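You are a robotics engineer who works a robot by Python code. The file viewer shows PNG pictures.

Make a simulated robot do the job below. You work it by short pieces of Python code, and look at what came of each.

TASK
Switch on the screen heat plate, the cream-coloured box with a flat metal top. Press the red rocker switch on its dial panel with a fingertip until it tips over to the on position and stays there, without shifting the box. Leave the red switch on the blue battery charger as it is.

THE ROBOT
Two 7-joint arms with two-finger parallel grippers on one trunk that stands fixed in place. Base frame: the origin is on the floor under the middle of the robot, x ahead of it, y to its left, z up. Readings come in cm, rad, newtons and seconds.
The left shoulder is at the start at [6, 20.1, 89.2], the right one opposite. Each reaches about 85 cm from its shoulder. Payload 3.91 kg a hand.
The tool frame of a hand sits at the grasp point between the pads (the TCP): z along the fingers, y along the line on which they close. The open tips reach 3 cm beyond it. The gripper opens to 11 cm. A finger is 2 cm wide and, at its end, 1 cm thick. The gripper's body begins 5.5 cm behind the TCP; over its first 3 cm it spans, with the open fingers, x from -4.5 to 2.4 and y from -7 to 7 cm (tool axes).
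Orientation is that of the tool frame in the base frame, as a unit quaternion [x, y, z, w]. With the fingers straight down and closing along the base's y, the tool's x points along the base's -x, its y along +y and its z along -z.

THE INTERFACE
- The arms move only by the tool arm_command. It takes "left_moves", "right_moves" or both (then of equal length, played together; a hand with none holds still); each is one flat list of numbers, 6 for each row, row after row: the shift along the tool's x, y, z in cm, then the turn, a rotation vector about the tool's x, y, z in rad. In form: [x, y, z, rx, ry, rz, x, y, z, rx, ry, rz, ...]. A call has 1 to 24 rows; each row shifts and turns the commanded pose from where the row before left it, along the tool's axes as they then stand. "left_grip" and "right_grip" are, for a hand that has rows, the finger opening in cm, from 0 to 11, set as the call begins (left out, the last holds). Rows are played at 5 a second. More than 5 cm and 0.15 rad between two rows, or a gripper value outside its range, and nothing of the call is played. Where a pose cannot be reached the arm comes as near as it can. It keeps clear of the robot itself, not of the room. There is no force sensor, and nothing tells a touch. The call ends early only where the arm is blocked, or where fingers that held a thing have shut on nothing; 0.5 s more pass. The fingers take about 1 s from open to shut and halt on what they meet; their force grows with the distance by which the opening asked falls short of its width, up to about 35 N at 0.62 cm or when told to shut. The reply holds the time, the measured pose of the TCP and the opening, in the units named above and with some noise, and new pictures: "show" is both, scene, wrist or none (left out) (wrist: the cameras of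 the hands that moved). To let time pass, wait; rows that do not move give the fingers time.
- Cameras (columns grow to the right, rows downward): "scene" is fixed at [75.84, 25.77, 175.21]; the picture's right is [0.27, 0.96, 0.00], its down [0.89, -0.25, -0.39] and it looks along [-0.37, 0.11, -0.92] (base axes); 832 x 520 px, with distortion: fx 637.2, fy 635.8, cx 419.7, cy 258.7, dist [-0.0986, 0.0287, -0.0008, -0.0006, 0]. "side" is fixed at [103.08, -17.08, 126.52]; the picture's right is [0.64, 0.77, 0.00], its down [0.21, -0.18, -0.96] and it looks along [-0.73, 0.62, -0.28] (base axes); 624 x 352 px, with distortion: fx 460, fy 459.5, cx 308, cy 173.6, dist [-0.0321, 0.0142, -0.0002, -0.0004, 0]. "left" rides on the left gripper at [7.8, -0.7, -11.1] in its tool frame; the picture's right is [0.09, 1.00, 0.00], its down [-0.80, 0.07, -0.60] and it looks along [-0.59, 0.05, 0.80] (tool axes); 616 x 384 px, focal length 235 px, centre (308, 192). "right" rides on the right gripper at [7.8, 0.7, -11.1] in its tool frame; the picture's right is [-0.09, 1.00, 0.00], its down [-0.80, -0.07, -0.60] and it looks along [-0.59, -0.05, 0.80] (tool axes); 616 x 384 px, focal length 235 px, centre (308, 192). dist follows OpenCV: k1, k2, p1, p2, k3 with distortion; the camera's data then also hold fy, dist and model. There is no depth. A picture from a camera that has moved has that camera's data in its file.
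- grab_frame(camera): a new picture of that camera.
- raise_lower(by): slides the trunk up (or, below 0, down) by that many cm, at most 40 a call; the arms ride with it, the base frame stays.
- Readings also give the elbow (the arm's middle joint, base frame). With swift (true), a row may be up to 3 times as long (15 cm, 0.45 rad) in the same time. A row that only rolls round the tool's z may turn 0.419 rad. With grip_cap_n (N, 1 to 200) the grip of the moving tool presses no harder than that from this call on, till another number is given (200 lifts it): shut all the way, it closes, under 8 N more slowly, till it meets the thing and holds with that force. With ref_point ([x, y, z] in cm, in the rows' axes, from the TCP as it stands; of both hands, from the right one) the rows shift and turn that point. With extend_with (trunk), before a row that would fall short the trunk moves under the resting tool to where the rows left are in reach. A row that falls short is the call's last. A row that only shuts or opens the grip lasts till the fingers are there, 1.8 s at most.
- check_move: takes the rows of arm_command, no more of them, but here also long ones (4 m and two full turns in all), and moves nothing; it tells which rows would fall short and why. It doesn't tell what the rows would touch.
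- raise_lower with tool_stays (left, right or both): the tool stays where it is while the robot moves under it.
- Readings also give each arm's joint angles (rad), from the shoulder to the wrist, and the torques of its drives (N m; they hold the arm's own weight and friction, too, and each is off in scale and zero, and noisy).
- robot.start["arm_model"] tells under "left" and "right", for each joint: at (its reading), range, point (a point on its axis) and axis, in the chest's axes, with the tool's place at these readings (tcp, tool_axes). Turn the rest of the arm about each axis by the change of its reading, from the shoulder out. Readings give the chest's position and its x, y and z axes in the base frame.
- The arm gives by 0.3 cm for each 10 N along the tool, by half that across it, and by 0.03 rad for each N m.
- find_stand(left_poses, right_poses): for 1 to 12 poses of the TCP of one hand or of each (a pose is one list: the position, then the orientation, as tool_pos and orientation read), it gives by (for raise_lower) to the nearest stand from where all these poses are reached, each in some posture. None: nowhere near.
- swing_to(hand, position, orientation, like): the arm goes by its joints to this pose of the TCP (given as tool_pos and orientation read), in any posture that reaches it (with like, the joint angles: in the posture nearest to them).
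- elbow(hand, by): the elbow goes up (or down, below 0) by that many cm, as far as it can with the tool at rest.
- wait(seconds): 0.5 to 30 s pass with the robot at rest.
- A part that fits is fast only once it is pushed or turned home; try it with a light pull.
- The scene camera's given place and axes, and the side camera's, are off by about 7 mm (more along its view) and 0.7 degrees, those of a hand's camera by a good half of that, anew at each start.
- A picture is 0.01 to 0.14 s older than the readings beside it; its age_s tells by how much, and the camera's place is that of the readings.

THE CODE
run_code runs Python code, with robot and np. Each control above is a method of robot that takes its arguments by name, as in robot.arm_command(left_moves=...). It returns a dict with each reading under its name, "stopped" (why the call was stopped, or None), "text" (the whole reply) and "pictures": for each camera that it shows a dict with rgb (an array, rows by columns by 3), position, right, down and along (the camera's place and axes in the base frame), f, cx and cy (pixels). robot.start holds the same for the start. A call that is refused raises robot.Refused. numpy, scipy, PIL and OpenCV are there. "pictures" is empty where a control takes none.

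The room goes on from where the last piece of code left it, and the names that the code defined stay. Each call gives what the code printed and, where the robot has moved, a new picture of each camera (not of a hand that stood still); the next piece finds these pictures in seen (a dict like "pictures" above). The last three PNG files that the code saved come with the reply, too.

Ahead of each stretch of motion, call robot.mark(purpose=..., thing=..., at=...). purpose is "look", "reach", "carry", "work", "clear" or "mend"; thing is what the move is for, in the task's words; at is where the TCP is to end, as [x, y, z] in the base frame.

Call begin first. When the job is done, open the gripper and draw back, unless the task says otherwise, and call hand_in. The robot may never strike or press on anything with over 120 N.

Request:
begin()

```text
The code runs in /workdir/runs/start0.
time_s: 0.0
left_tool_pos: [29.11, 42.35, 105.14]
left_orientation: [0.001, 1.0, 0.0, -0.001]
left_opening: 10.97
left_joint angles: [0.314, -0.166, -0.026, 1.459, -0.337, 1.719, -0.412]
left_joint torques: [-1.55, -6.27, 1.64, -5.36, 0.05, -0.04, -0.01]
left_elbow: [1.16, 29.85, 121.07]
right_tool_pos: [44.57, 1.88, 110.99]
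right_orientation: [0.0, 1.0, -0.001, -0.001]
right_opening: 10.99
right_joint angles: [-0.794, 0.695, -0.136, 0.672, -0.201, 1.995, 0.616]
right_joint torques: [-4.18, -11.89, 0.96, -5.94, -0.06, -0.04, 0.02]
right_elbow: [21.27, -14.54, 118.88]
trunk travel left (down, up): [-33.6, 25.4]
chest position: [0.01, 0.13, 89.27]
chest axes: [[1.0, 0.0, -0.0013], [0.0, 1.0, -0.001], [0.0013, 0.001, 1.0]]
at 0 s; pictures: scene, right, left, side
```

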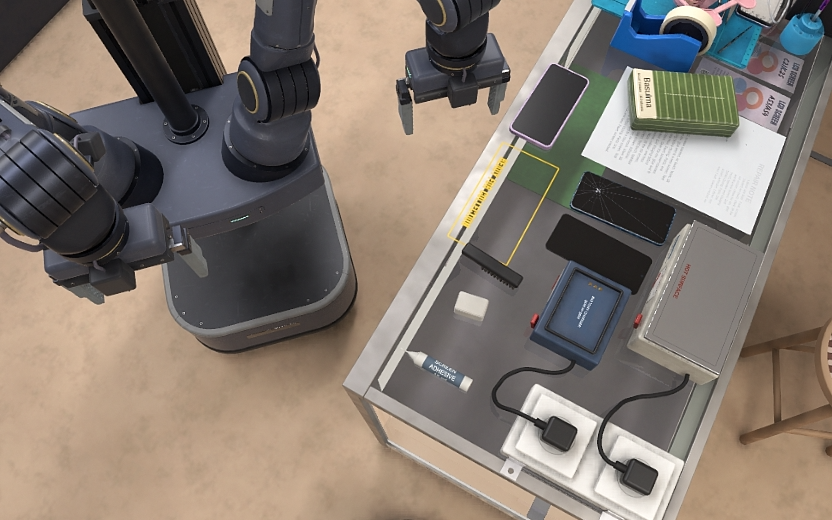

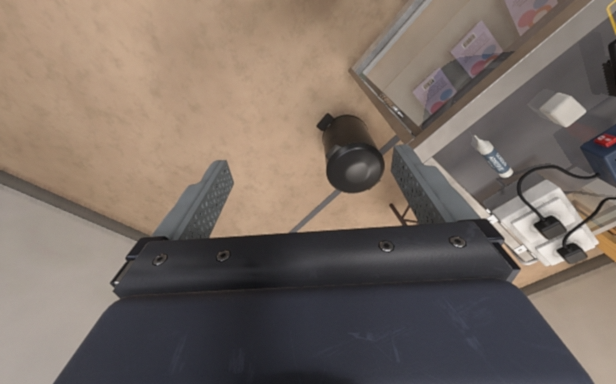

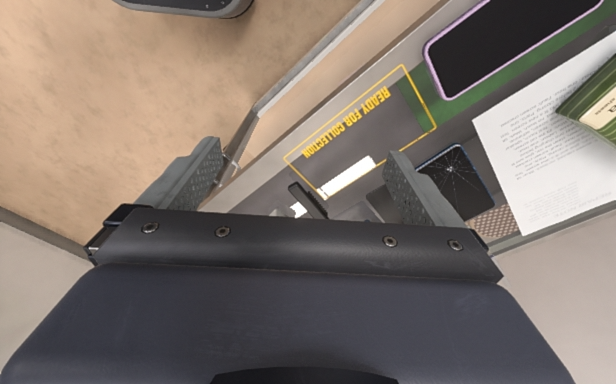

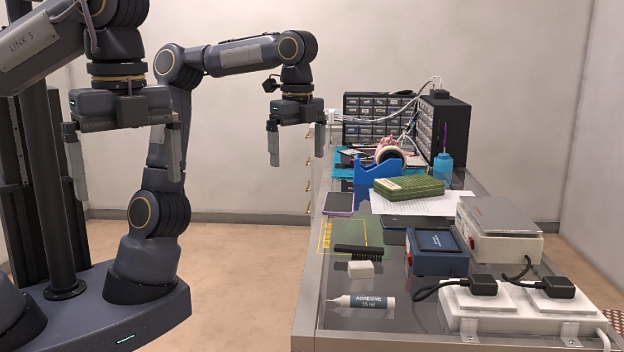

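```python
from PIL import Image
import cv2
S=robot.start
print(S.keys())
P=S['pictures']
for k,v in P.items():
    print(k,{a:b for a,b in v.items() if a!='rgb'})
def crop(p,box,s,name):
    im=Image.fromarray(p['rgb'] if isinstance(p,dict) else p).crop(box)
    im=im.resize((im.width*s,im.height*s),Image.BICUBIC); im.save(name)
crop(P['scene'],(510,200,790,420),4,'a.png')
crop(P['side'],(390,180,560,310),6,'b.png')
print(S['arm_model'])
```

```text
dict_keys(['stopped', 'text', 'time_s', 'left_tool_pos', 'left_orientation', 'left_opening', 'left_joint angles', 'left_joint torques', 'left_elbow', 'right_tool_pos', 'right_orientation', 'right_opening', 'right_joint angles', 'right_joint torques', 'right_elbow', 'trunk travel left (down, up)', 'chest position', 'chest axes', 'pictures', 'arm_model'])
scene {'position': array([ 75.84,  25.77, 175.21]), 'right': array([0.2747, 0.9615, 0.    ]), 'down': array([ 0.8873, -0.2534, -0.3854]), 'along': array([-0.3705,  0.1058, -0.9228]), 'f': 637.2, 'cx': 419.7, 'cy': 258.7, 'fy': 635.8, 'dist': array([-0.0986,  0.0287, -0.0008, -0.0006,  0.    ]), 'model': 'radial', 'age_s': 0.051}
right {'position': array([ 36.67,   2.65, 122.32]), 'right': array([ 0.087 ,  0.9962, -0.0014]), 'down': array([ 0.8014, -0.0692,  0.594 ]), 'along': array([ 0.5918, -0.0528, -0.8044]), 'f': 235.3, 'cx': 308.0, 'cy': 192.0, 'age_s': 0.053}
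left {'position': array([ 21.25,  41.58, 116.08]), 'right': array([-8.680e-02,  9.962e-01, -8.000e-04]), 'down': array([0.802 , 0.0703, 0.5931]), 'along': array([ 0.591 ,  0.0509, -0.8051]), 'f': 235.3, 'cx': 308.0, 'cy': 192.0, 'age_s': 0.024}
side {'position': array([103.08, -17.08, 126.52]), 'right': array([0.6441, 0.765 , 0.    ]), 'down': array([ 0.2137, -0.18  , -0.9602]), 'along': array([-0.7345,  0.6184, -0.2794]), 'f': 460.0, 'cx': 308.0, 'cy': 173.6, 'fy': 459.5, 'dist': array([-0.0321,  0.0142, -0.0002, -0.0004,  0.    ]), 'model': 'radial', 'age_s': 0.05}
{'left': {'at': [0.31468, -0.16633, -0.02548, 1.45857, -0.3372, 1.71915, -0.41242], 'range': [[-2.25147, 2.25147], [-1.46608, 2.05949], [-2.56563, 2.56563], [0.03491, 2.6529], [-2.86234, 2.86234], [-2.00713, 2.00713], [-3.00197, 3.00197]], 'point': [[5.91, 14.55, -15.07], [5.89, 20.05, 0.05], [4.28, 22.98, 9.62], [0.53, 29.82, 31.96], [9.57, 33.78, 33.45], [28.79, 42.18, 36.63], [28.8, 42.19, 29.63]], 'axis': [[-0.0012, 0.3419, 0.9397], [-0.3092, 0.8936, -0.3255], [0.1586, -0.2891, -0.9441], [-0.3329, 0.8845, -0.3268], [-0.9059, -0.3962, -0.1495], [-0.4008, 0.9162, 0.0004], [-0.0015, -0.0011, 1.0]], 'slides': [False, False, False, False, False, False, False], 'tcp': [28.82, 42.21, 16.13], 'tool_axes': [[-1.0, 0.0001, -0.0015], [0.0001, 1.0, 0.0011], [0.0015, 0.0011, -1.0]]}, 'right': {'at': [-0.79378, 0.69412, -0.13648, 0.67195, -0.20124, 1.99543, 0.61593], 'range': [[-2.25147, 2.25147], [-1.46608, 2.05949], [-2.56563, 2.56563], [0.03491, 2.6529], [-2.86234, 2.86234], [-2.00713, 2.00713], [-3.00197, 3.00197]], 'point': [[5.91, -14.7, -15.1], [5.89, -20.23, 0.01], [10.43, -18.57, 8.92], [21.01, -14.69, 29.72], [28.43, -9.44, 33.86], [44.2, 1.71, 42.63], [44.21, 1.72, 35.63]], 'axis': [[0.0012, 0.3439, -0.939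], [-0.7133, 0.6584, 0.2402], [0.4474, 0.164, 0.8792], [-0.6333, 0.7522, 0.182], [0.7433, 0.5257, 0.4138], [-0.5774, 0.8164, 0.0], [0.0016, 0.0011, -1.0]], 'slides': [False, False, False, False, False, False, False], 'tcp': [44.24, 1.74, 22.13], 'tool_axes': [[-1.0, 0.0003, -0.0016], [0.0003, 1.0, 0.0011], [0.0016, 0.0011, -1.0]]}}
at 0 s; pictures: a.png, b.png
```

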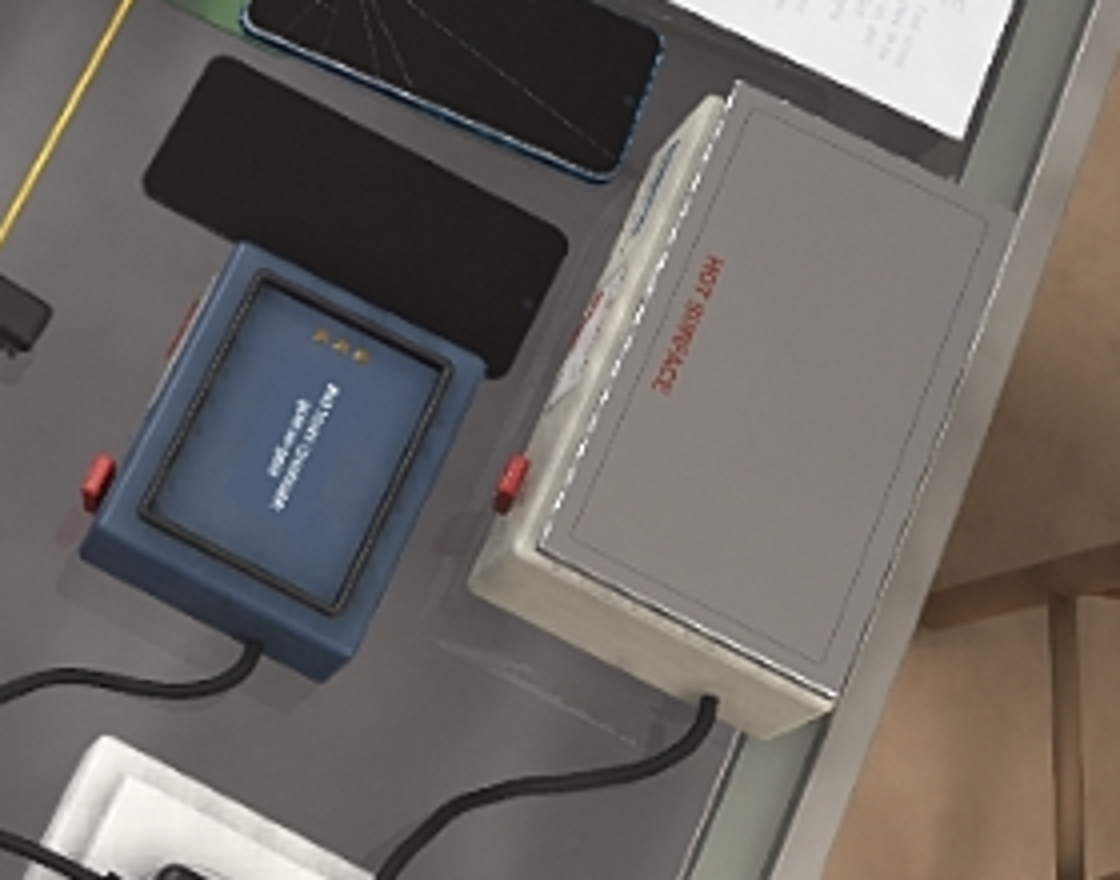

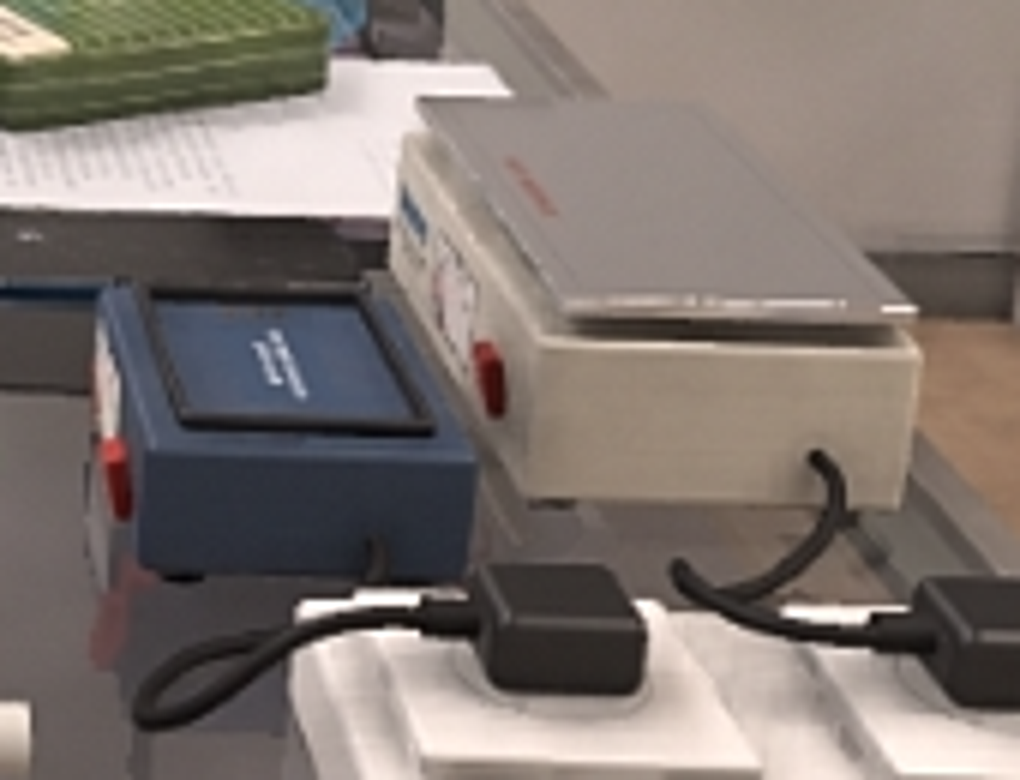

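```python
def avg(cam,n=8):
    fr=[]
    for i in range(n):
        r=robot.grab_frame(camera=cam); p=r['pictures'][cam]; fr.append(p['rgb'].astype(float))
    p=dict(p); p['rgb']=np.mean(fr,0).round().astype(np.uint8); return p
SC=avg('scene',4); SD=avg('side',4)
crop(SC,(615,295,665,355),16,'a.png')
crop(SD,(455,220,495,275),18,'b.png')
crop(SD,(395,235,435,290),18,'c.png')
```

```text
at 0 s; pictures: a.png, b.png, c.png
```

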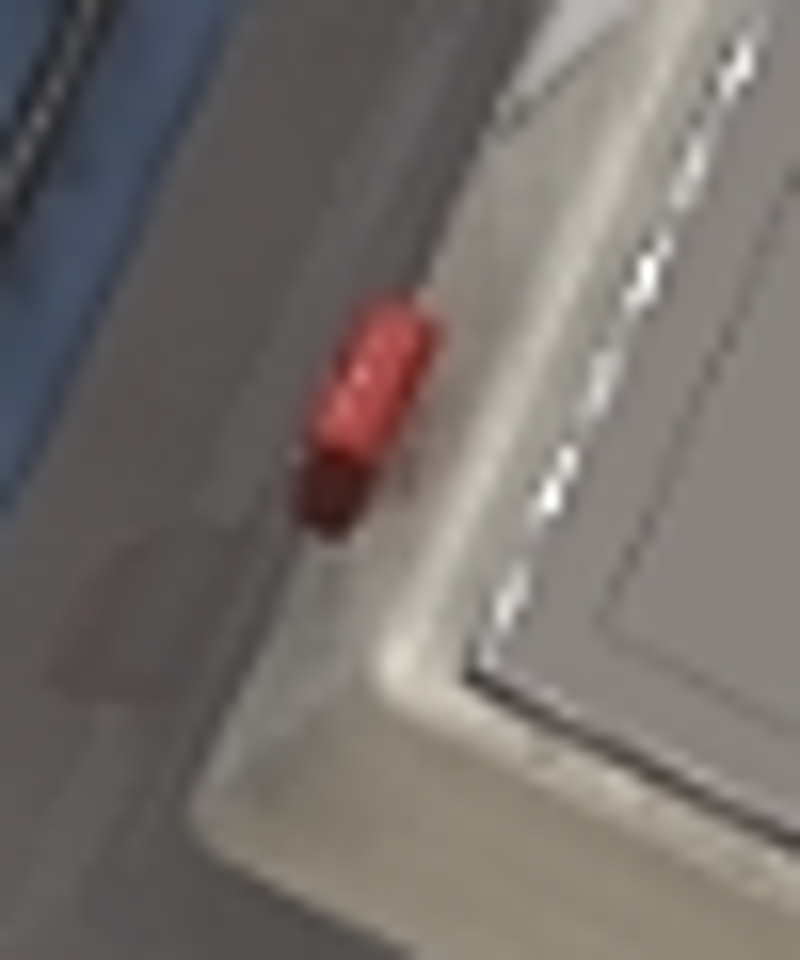

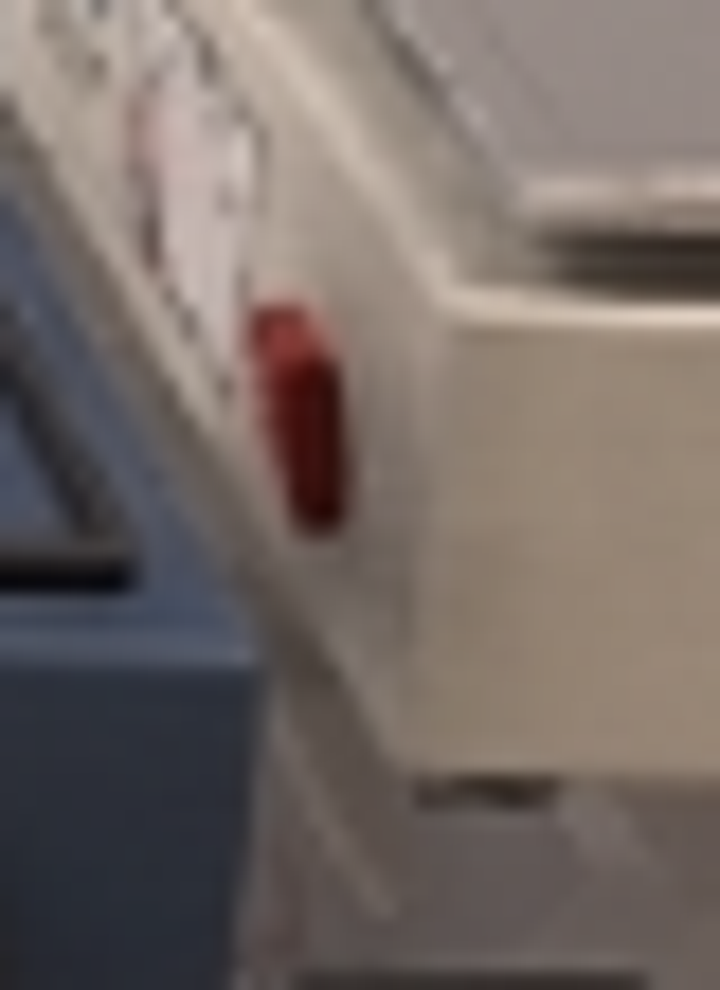

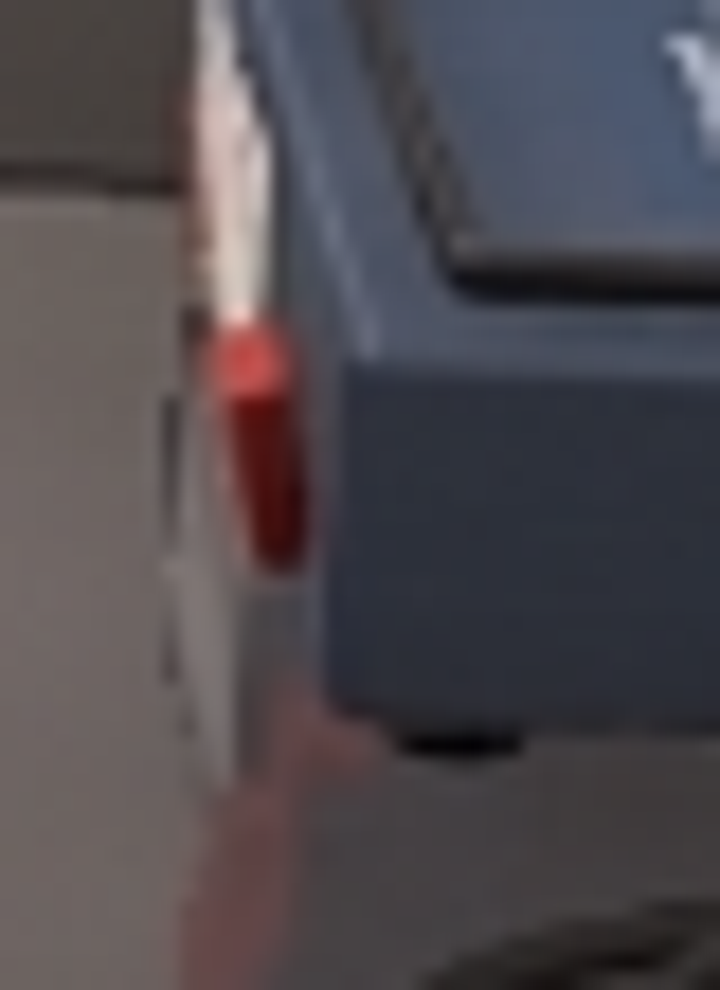

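```python
np.set_printoptions(precision=2,suppress=True)
def ray(p,uv):
    K=np.array([[p['f'],0,p['cx']],[0,p.get('fy',p['f']),p['cy']],[0,0,1]])
    n=cv2.undistortPoints(np.array([[uv]],float),K,np.array(p.get('dist',np.zeros(5)),float))[0,0]
    d=n[0]*p['right']+n[1]*p['down']+p['along']
    return np.array(p['position'],float),d/np.linalg.norm(d)
def proj(p,X):
    X=np.atleast_2d(X)-p['position']
    c=np.stack([X@p['right'],X@p['down'],X@p['along']],1)
    K=np.array([[p['f'],0,p['cx']],[0,p.get('fy',p['f']),p['cy']],[0,0,1]])
    return cv2.projectPoints(c,np.zeros(3),np.zeros(3),K,np.array(p.get('dist',np.zeros(5)),float))[0][:,0]
def tri(*obs):
    A=np.zeros((3,3));b=np.zeros(3);R=[]
    for p,uv in obs:
        o,d=ray(p,uv);M=np.eye(3)-np.outer(d,d);A+=M;b+=M@o;R.append((o,M))
    X=np.linalg.solve(A,b)
    return X,[round(float(np.linalg.norm(M@(X-o))),2) for o,M in R]
def onz(p,uv,z):
    o,d=ray(p,uv);return o+d*(z-o[2])/d[2]
def A(x,y):return (510+x/4-.5,200+y/4-.5)
def B(x,y):return (390+x/6-.5,180+y/6-.5)
pts={
'plate_near_front':(A(540,547),B(563,300)),
'plate_near_back':(A(836,696),B(917,307)),
'plate_far_front':(A(737,80),B(417,98)),
'plate_far_back':(A(1017,213),B(698,103)),
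'body_top_nf':(A(520,551),B(537,340)),
'body_bot_nf':(A(468,585),B(527,498)),
'body_bot_nb':(A(762,742),B(900,508)),
'body_top_ff':(A(710,95),B(405,135)),
'sw_top':((615+375/16-.5,295+375/16-.5),(455+292/18-.5,220+335/18-.5)),
'sw_bot_near':((615+322/16-.5,295+528/16-.5),(455+320/18-.5,220+532/18-.5)),
'ch_top_nf':(A(97,532),B(143,455)),
'ch_top_nb':(A(352,660),B(476,458)),
'ch_top_ff':(A(241,241),B(103,285)),
'ch_top_fb':(A(488,358),B(385,290)),
'ch_rim_nf':(A(141,517),B(180,420)),
'ch_rim_nb':(A(340,614),B(435,425)),
'ch_rim_fb':(A(451,366),B(362,291)),
'ch_rim_ff':(A(260,269),B(135,287)),
'ch_sw':(A(98,472),B(115,447)),
'ch_bot_nf':(A(80,555),B(140,568)),
}
W={}
for k,(a,b) in pts.items():
    W[k],e=tri((SC,a),(SD,b));print(k,W[k],e)
```

```text
plate_near_front [61.89 62.07 91.18] [0.11, 0.11]
plate_near_back [69.77 69.84 91.33] [0.18, 0.18]
plate_far_front [47.27 76.71 91.02] [0.08, 0.08]
plate_far_back [55.08 84.53 91.1 ] [0.08, 0.08]
body_top_nf [61.42 61.9  89.64] [0.05, 0.05]
body_bot_nf [61.33 62.06 83.87] [0.22, 0.22]
body_bot_nb [70.04 70.2  84.16] [0.23, 0.23]
body_top_ff [47.08 76.34 89.5 ] [0.12, 0.12]
sw_top [58.5  63.74 87.72] [0.14, 0.14]
sw_bot_near [59.26 63.57 85.59] [0.08, 0.08]
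ch_top_nf [56.16 48.21 87.92] [0.06, 0.06]
ch_top_nb [63.25 55.26 88.24] [0.07, 0.07]
ch_top_ff [47.34 57.14 88.39] [0.08, 0.08]
ch_top_fb [54.21 64.22 88.46] [0.06, 0.06]
ch_rim_nf [56.3  49.73 88.7 ] [0.01, 0.01]
ch_rim_nb [61.71 55.29 88.79] [0.1, 0.1]
ch_rim_fb [54.25 62.61 88.89] [0.09, 0.09]
ch_rim_ff [48.65 57.28 88.69] [0.05, 0.05]
ch_sw [54.02 49.34 87.07] [0.13, 0.13]
ch_bot_nf [56.04 48.42 83.89] [0.08, 0.08]
at 0 s; pictures: none, as the robot has not moved
```

```python
crop(SD,(50,80,200,215),7,'a.png')
crop(SC,(385,40,520,145),8,'b.png')
crop(SC,(35,190,220,315),6,'c.png')
nn=np.array([1,1,0])/2**.5; tt=np.array([-1,1,0])/2**.5
for k,v in W.items(): print(k,np.array([v@nn,v@tt,v[2]]))
```

```text
plate_near_front [87.65  0.13 91.18]
plate_near_back [98.72  0.05 91.33]
plate_far_front [87.67 20.81 91.02]
plate_far_back [98.72 20.83 91.1 ]
body_top_nf [87.2   0.34 89.64]
body_bot_nf [87.26  0.52 83.87]
body_bot_nb [99.16  0.11 84.16]
body_top_ff [87.27 20.69 89.5 ]
sw_top [86.44  3.7  87.72]
sw_bot_near [86.86  3.05 85.59]
ch_top_nf [73.81 -5.62 87.92]
ch_top_nb [83.8  -5.65 88.24]
ch_top_ff [73.87  6.93 88.39]
ch_top_fb [83.74  7.08 88.46]
ch_rim_nf [74.98 -4.65 88.7 ]
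ch_rim_nb [82.73 -4.54 88.79]
ch_rim_fb [82.63  5.91 88.89]
ch_rim_ff [74.91  6.11 88.69]
ch_sw [73.08 -3.31 87.07]
ch_bot_nf [73.86 -5.39 83.89]
at 0 s; pictures: a.png, b.png, c.png
```

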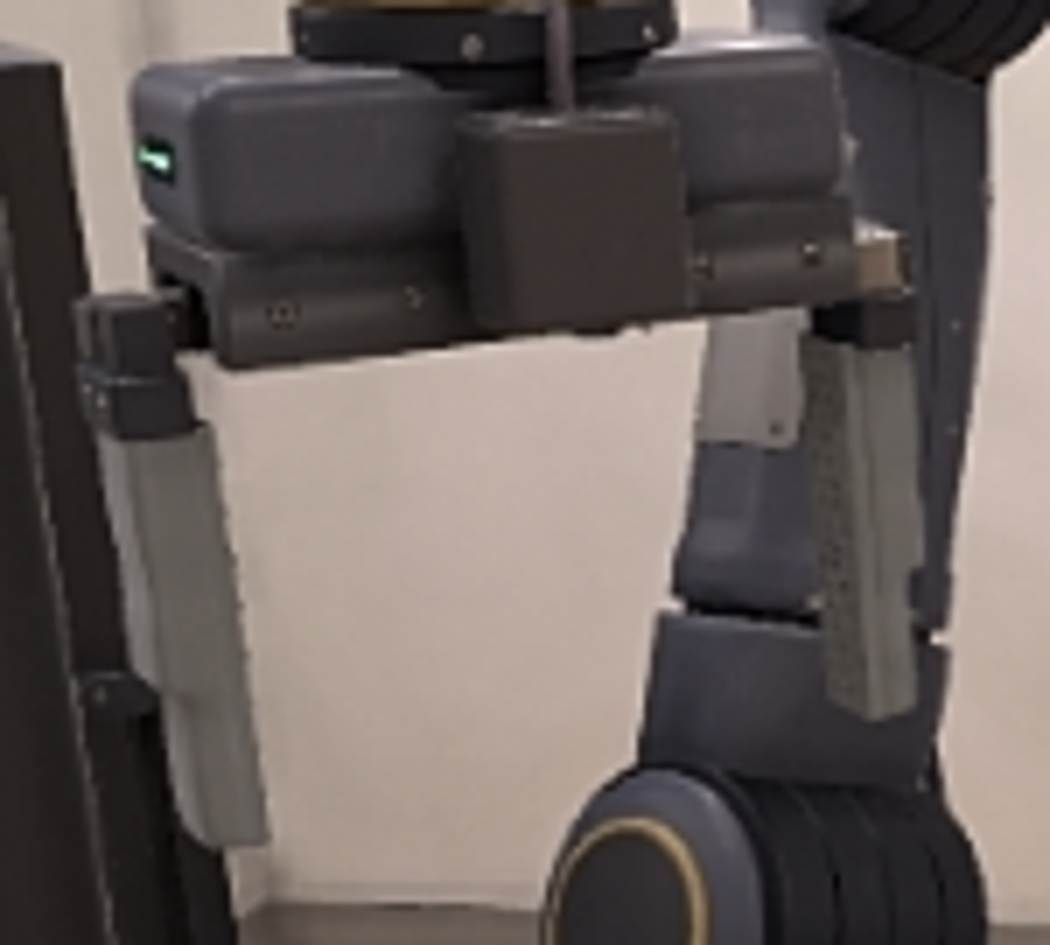

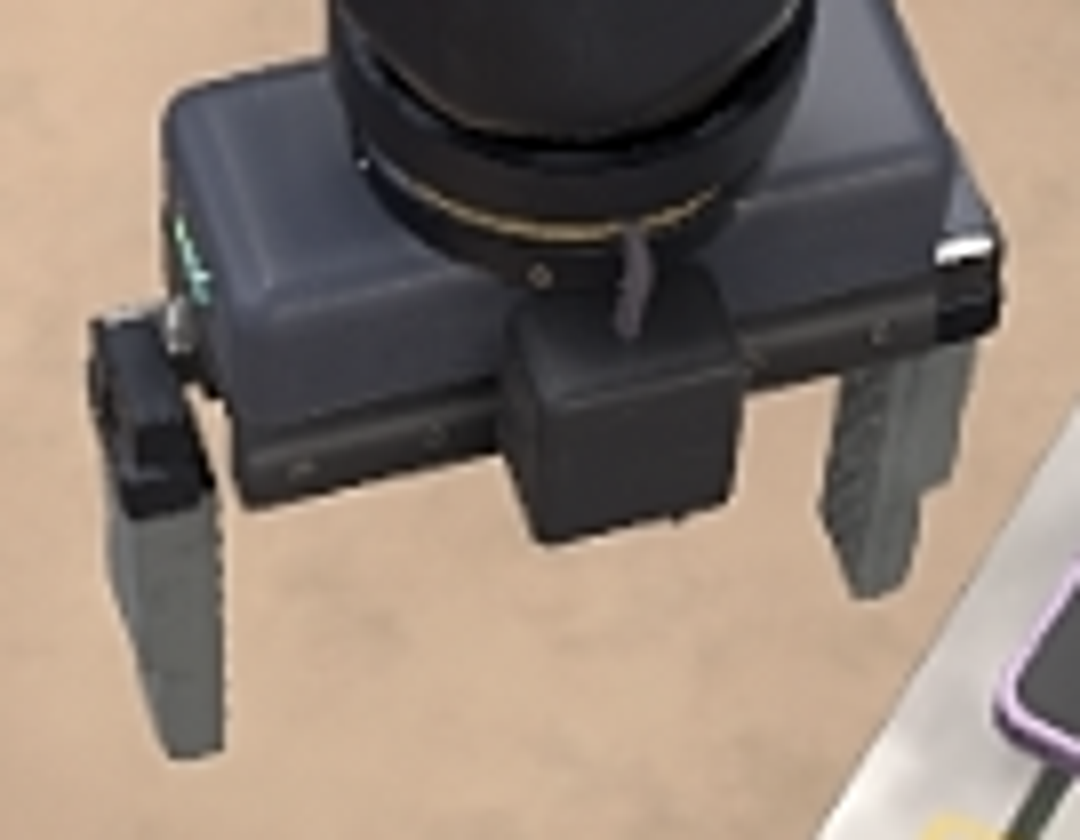

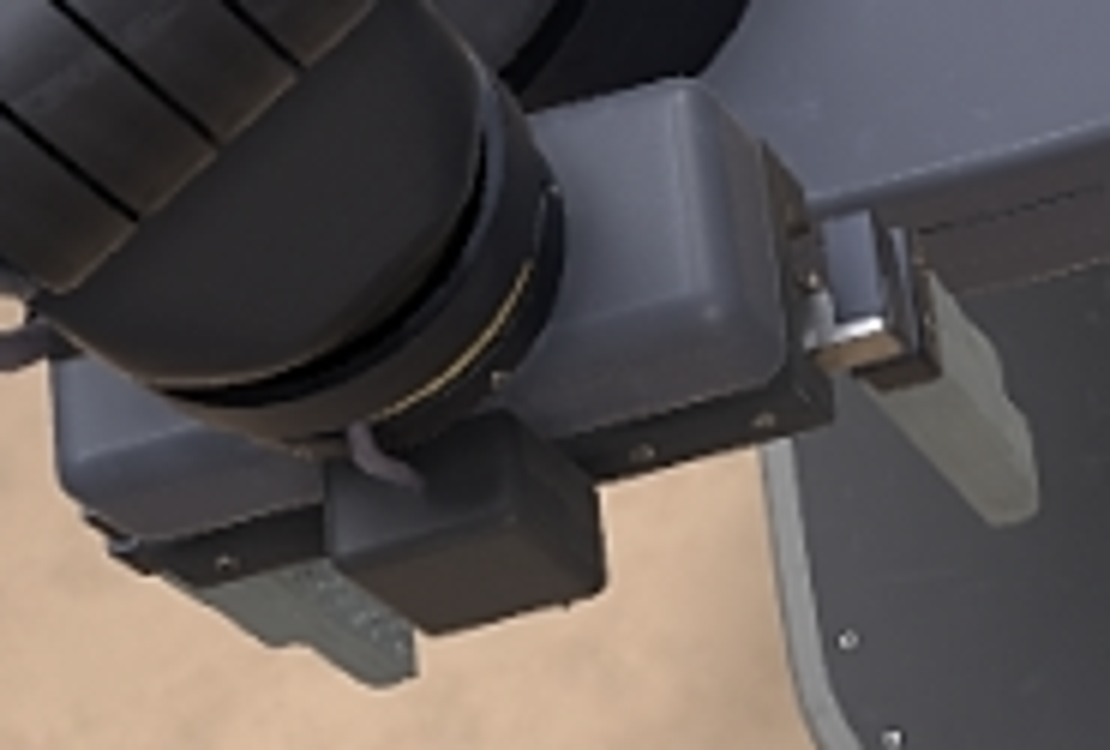

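```python
from scipy.spatial.transform import Rotation as Rot
import itertools
from PIL import ImageDraw
def boxedges(lo,hi):
    c=np.array(list(itertools.product(*zip(lo,hi))))
    E=[(i,j) for i in range(8) for j in range(i+1,8) if bin(i^j).count('1')==1]
    return [(c[i],c[j]) for i,j in E]
def finger_edges(pos,q,op):
    R=Rot.from_quat(q).as_matrix();E=[]
    for s in(1,-1):
        E+=boxedges((-1,s*op/2,0.5),(1,s*(op/2+1),3))
        E+=boxedges((-1,s*op/2,-3.5),(1,s*(op/2+1.5),0.5))
    return [(pos+R@a,pos+R@b) for a,b in E]
def overlay(p,box,s,E,name=None,col=(0,255,0)):
    im=Image.fromarray(p['rgb']).crop(box); im=im.resize((im.width*s,im.height*s),Image.BICUBIC)
    d=ImageDraw.Draw(im)
    for a,b in E:
        u=(proj(p,np.linspace(a,b,6))+.5-np.array(box[:2]))*s
        d.line([tuple(x) for x in u],fill=col,width=1)
    if name: im.save(name)
    return im
E=finger_edges(np.array(S['left_tool_pos']),S['left_orientation'],11)+finger_edges(np.array(S['right_tool_pos']),S['right_orientation'],11)
def hcat(ims,name):
    im=Image.new('RGB',(sum(i.width for i in ims),max(i.height for i in ims)));x=0
    for i in ims: im.paste(i,(x,0));x+=i.width
    im.save(name)
hcat([overlay(SD,(50,110,200,215),6,E),overlay(SD,(255,110,335,175),8,E)],'a.png')
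hcat([overlay(SC,(55,215,220,315),5,E),overlay(SC,(385,60,520,145),6,E)],'b.png')
overlay(P['left'],(100,110,520,260),3,E[:48],'c.png')
```

```text
at 0 s; pictures: a.png, b.png, c.png
```

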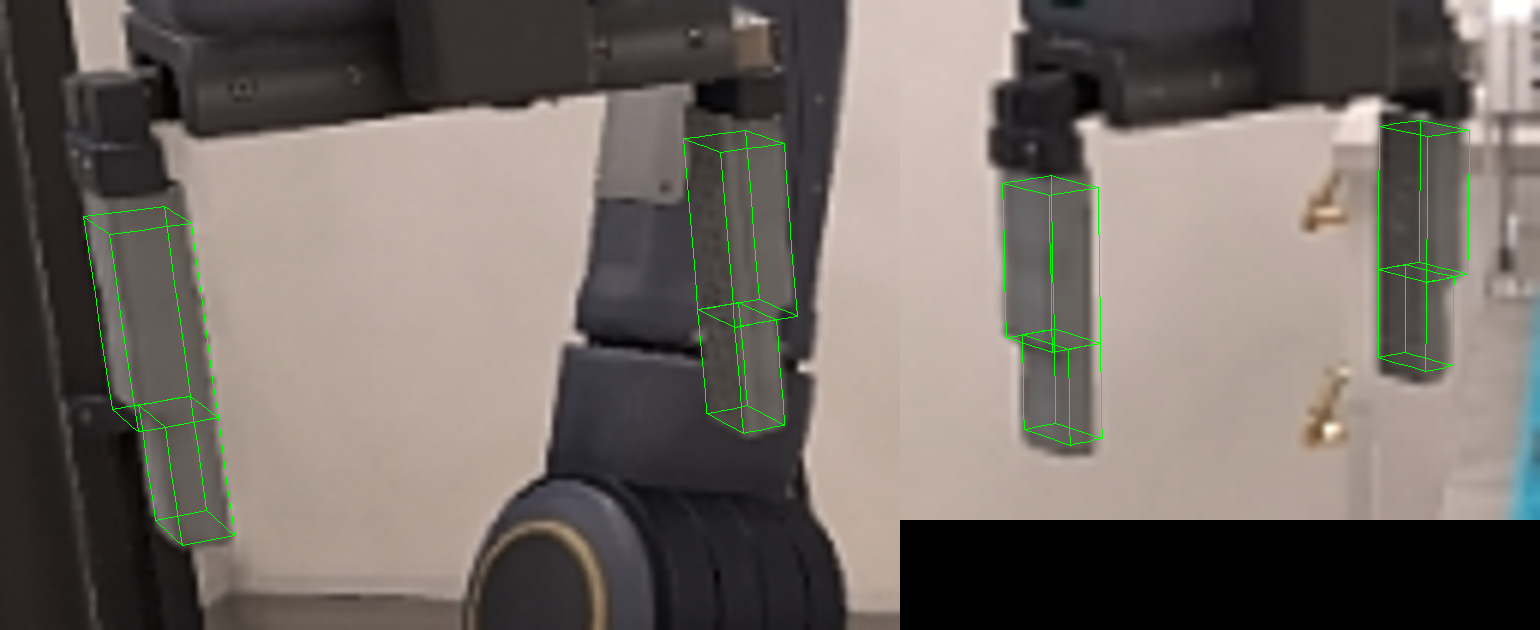

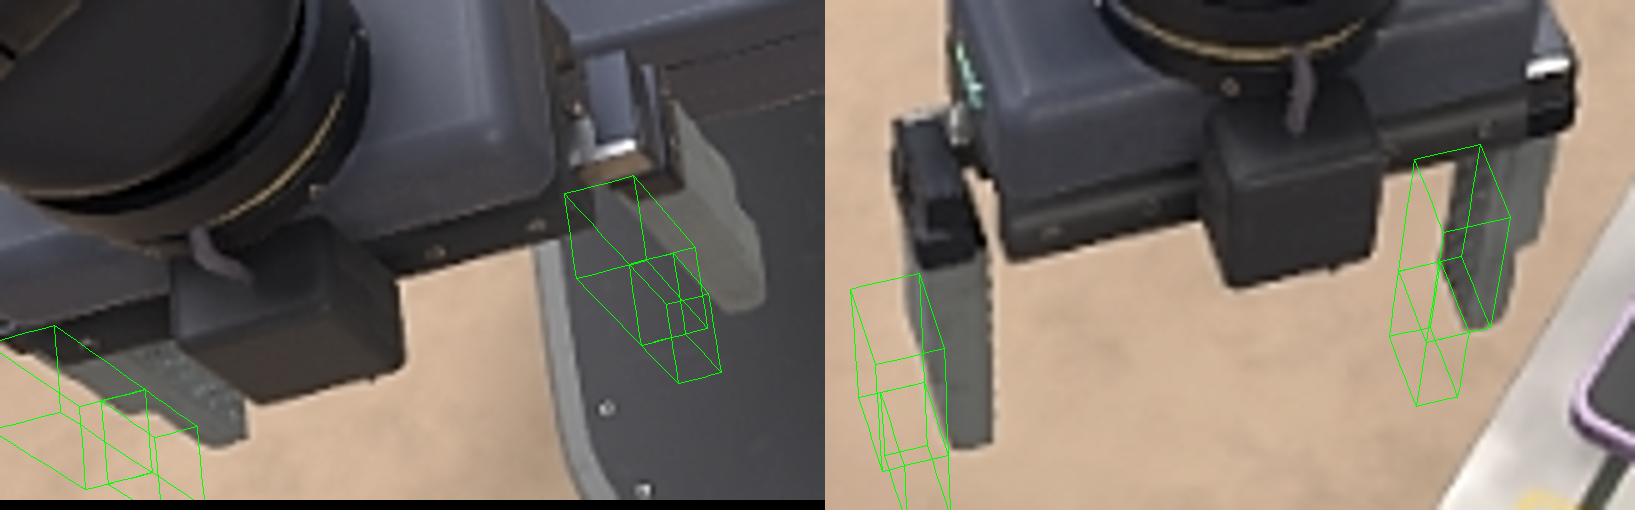

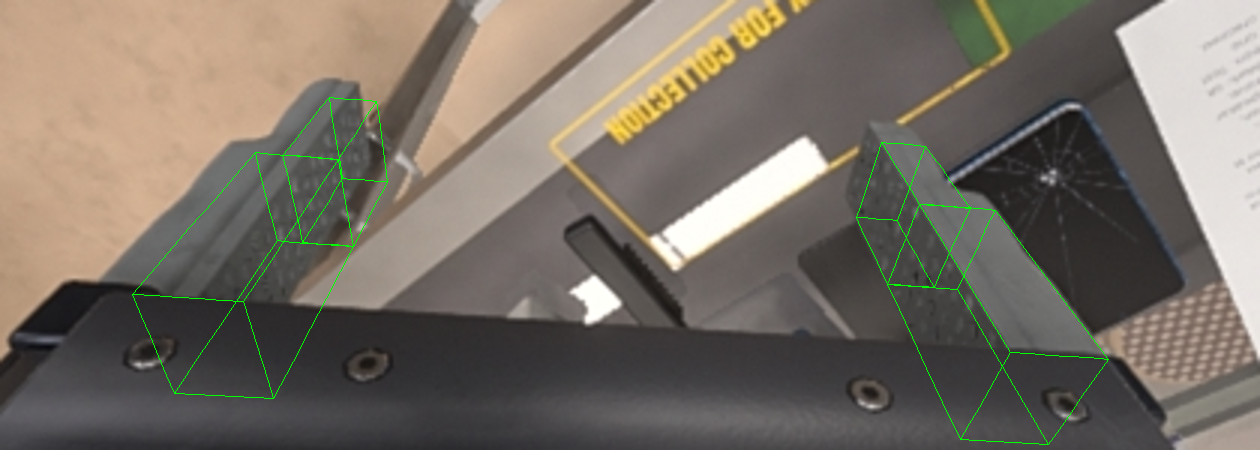

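```python
L0=avg('left',4);R0=avg('right',4)
crop(SC,(430,50,800,330),4,'a.png')
crop(L0,(270,0,616,260),4,'b.png')
crop(SD,(290,160,620,352),5,'c.png')
```

```text
at 0 s; pictures: a.png, b.png, c.png
```

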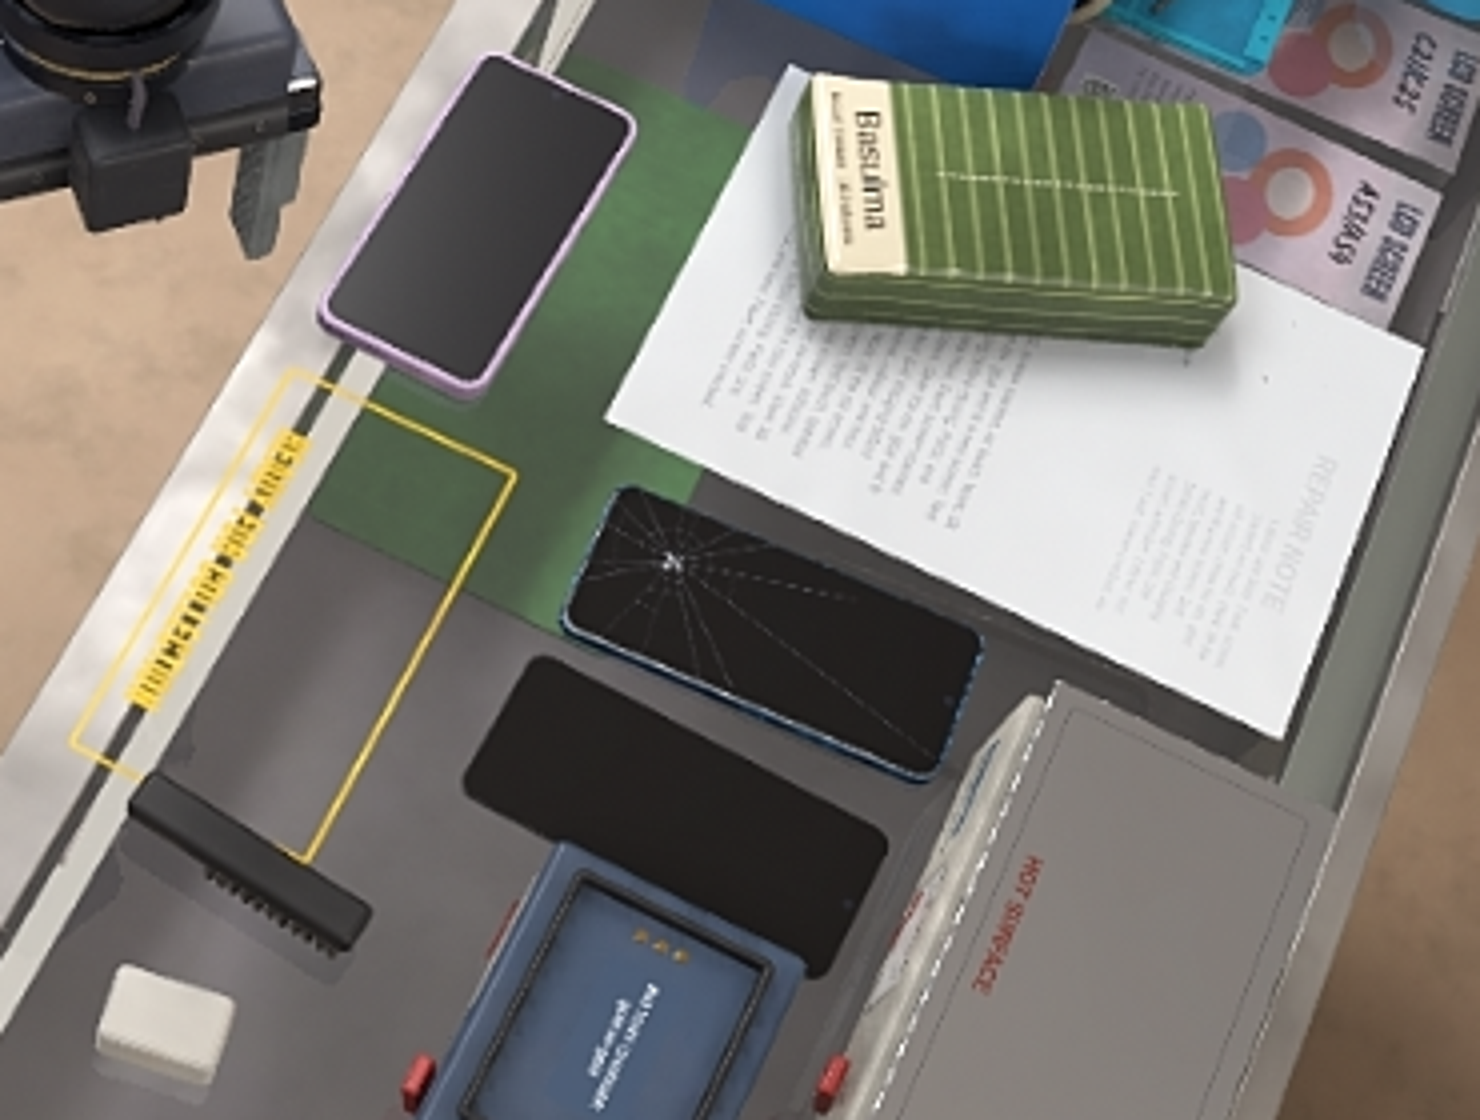

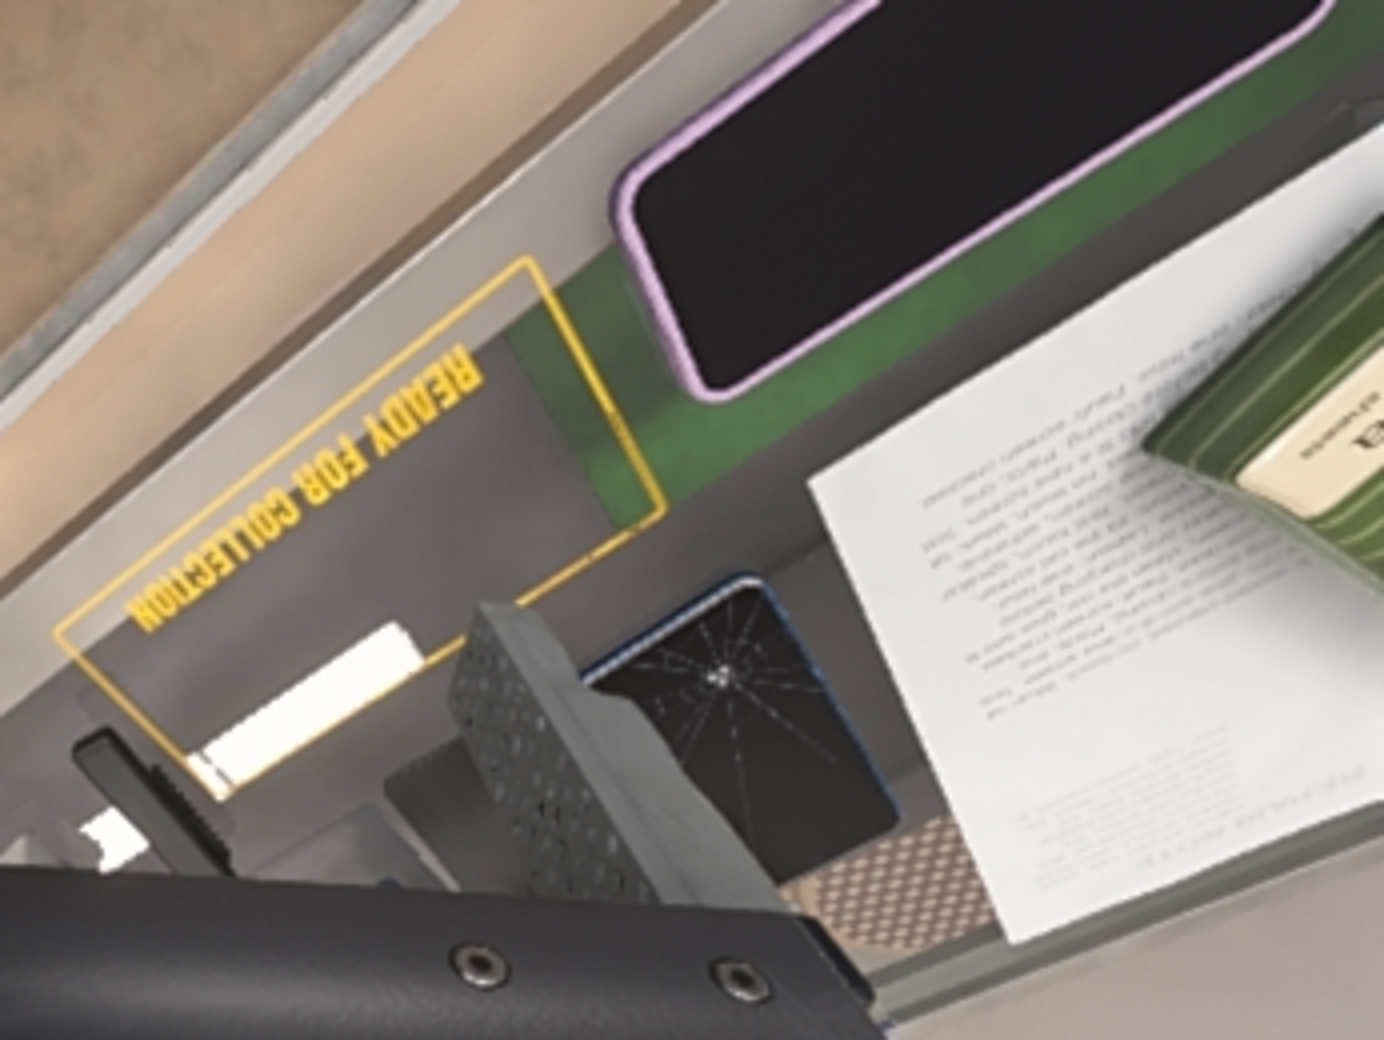

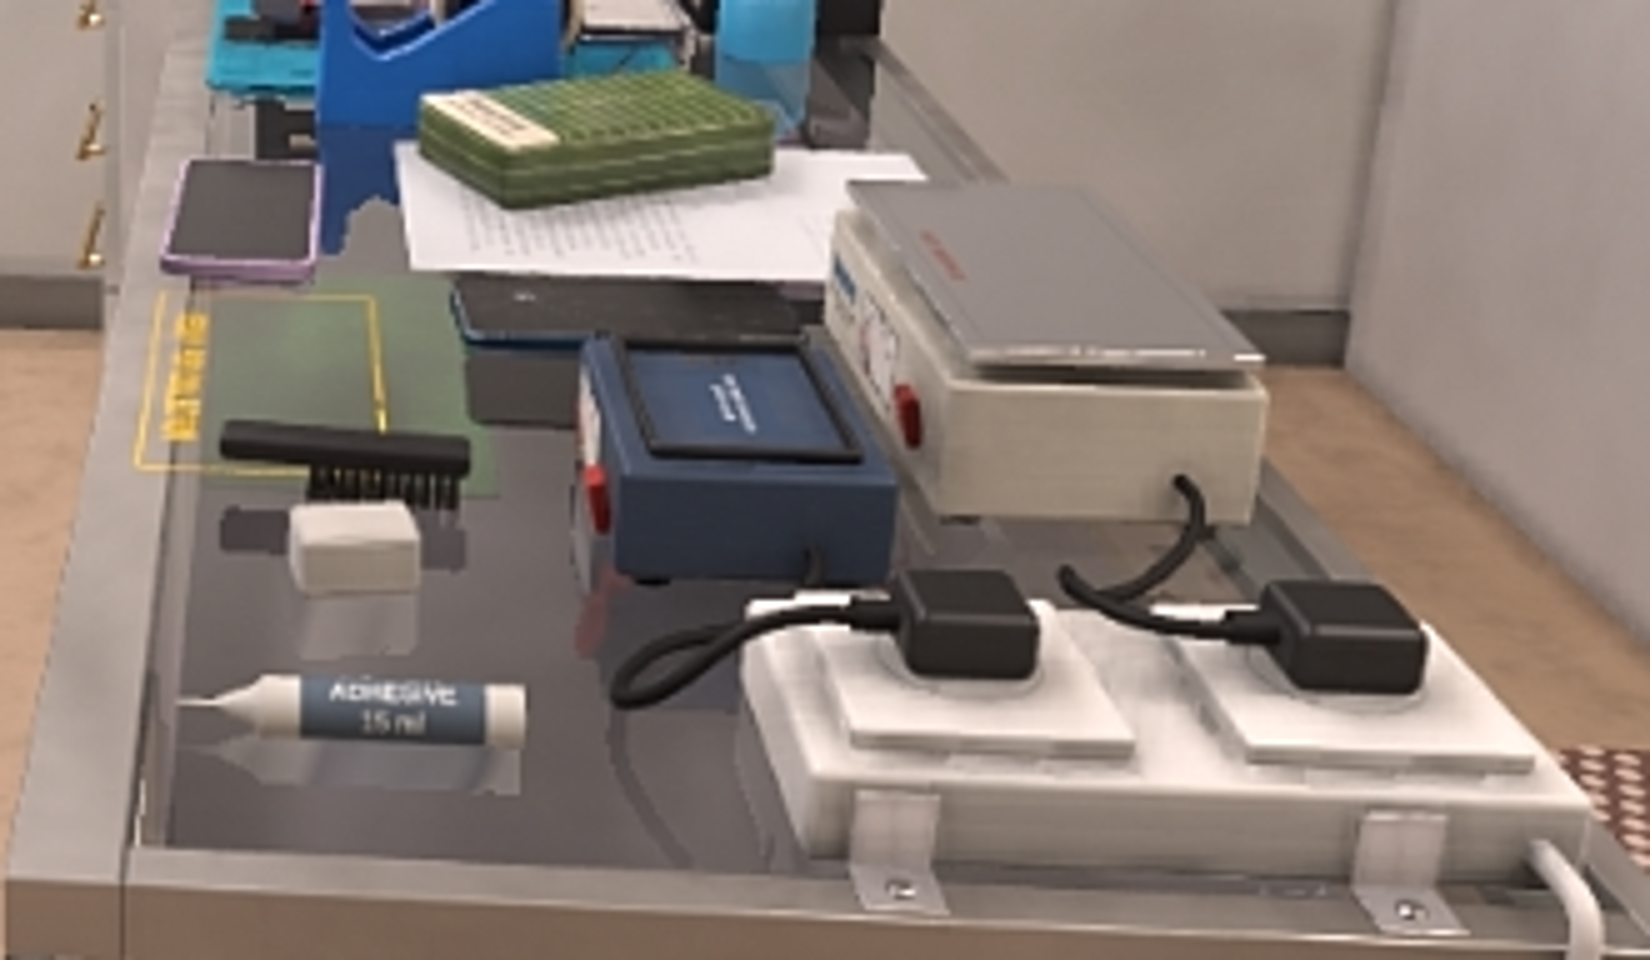

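```python
from scipy.optimize import least_squares
def C(x0,y0,s): return lambda x,y:(x0+x/s-.5,y0+y/s-.5)
a=C(430,50,4);b=C(270,0,4);c=C(290,160,5)
# mean tool poses
rs=[robot.grab_frame(camera='left') for i in range(6)]
print(rs[0].keys())
for r in rs: print(r['pictures']['left']['position'], r.get('left_tool_pos'))
```

```text
dict_keys(['stopped', 'text', 'taken', 'pictures'])
[ 21.25  41.58 116.08] None
[ 21.25  41.58 116.08] None
[ 21.25  41.58 116.08] None
[ 21.25  41.58 116.08] None
[ 21.25  41.58 116.08] None
[ 21.25  41.58 116.08] None
at 0 s; pictures: none, as the robot has not moved
```

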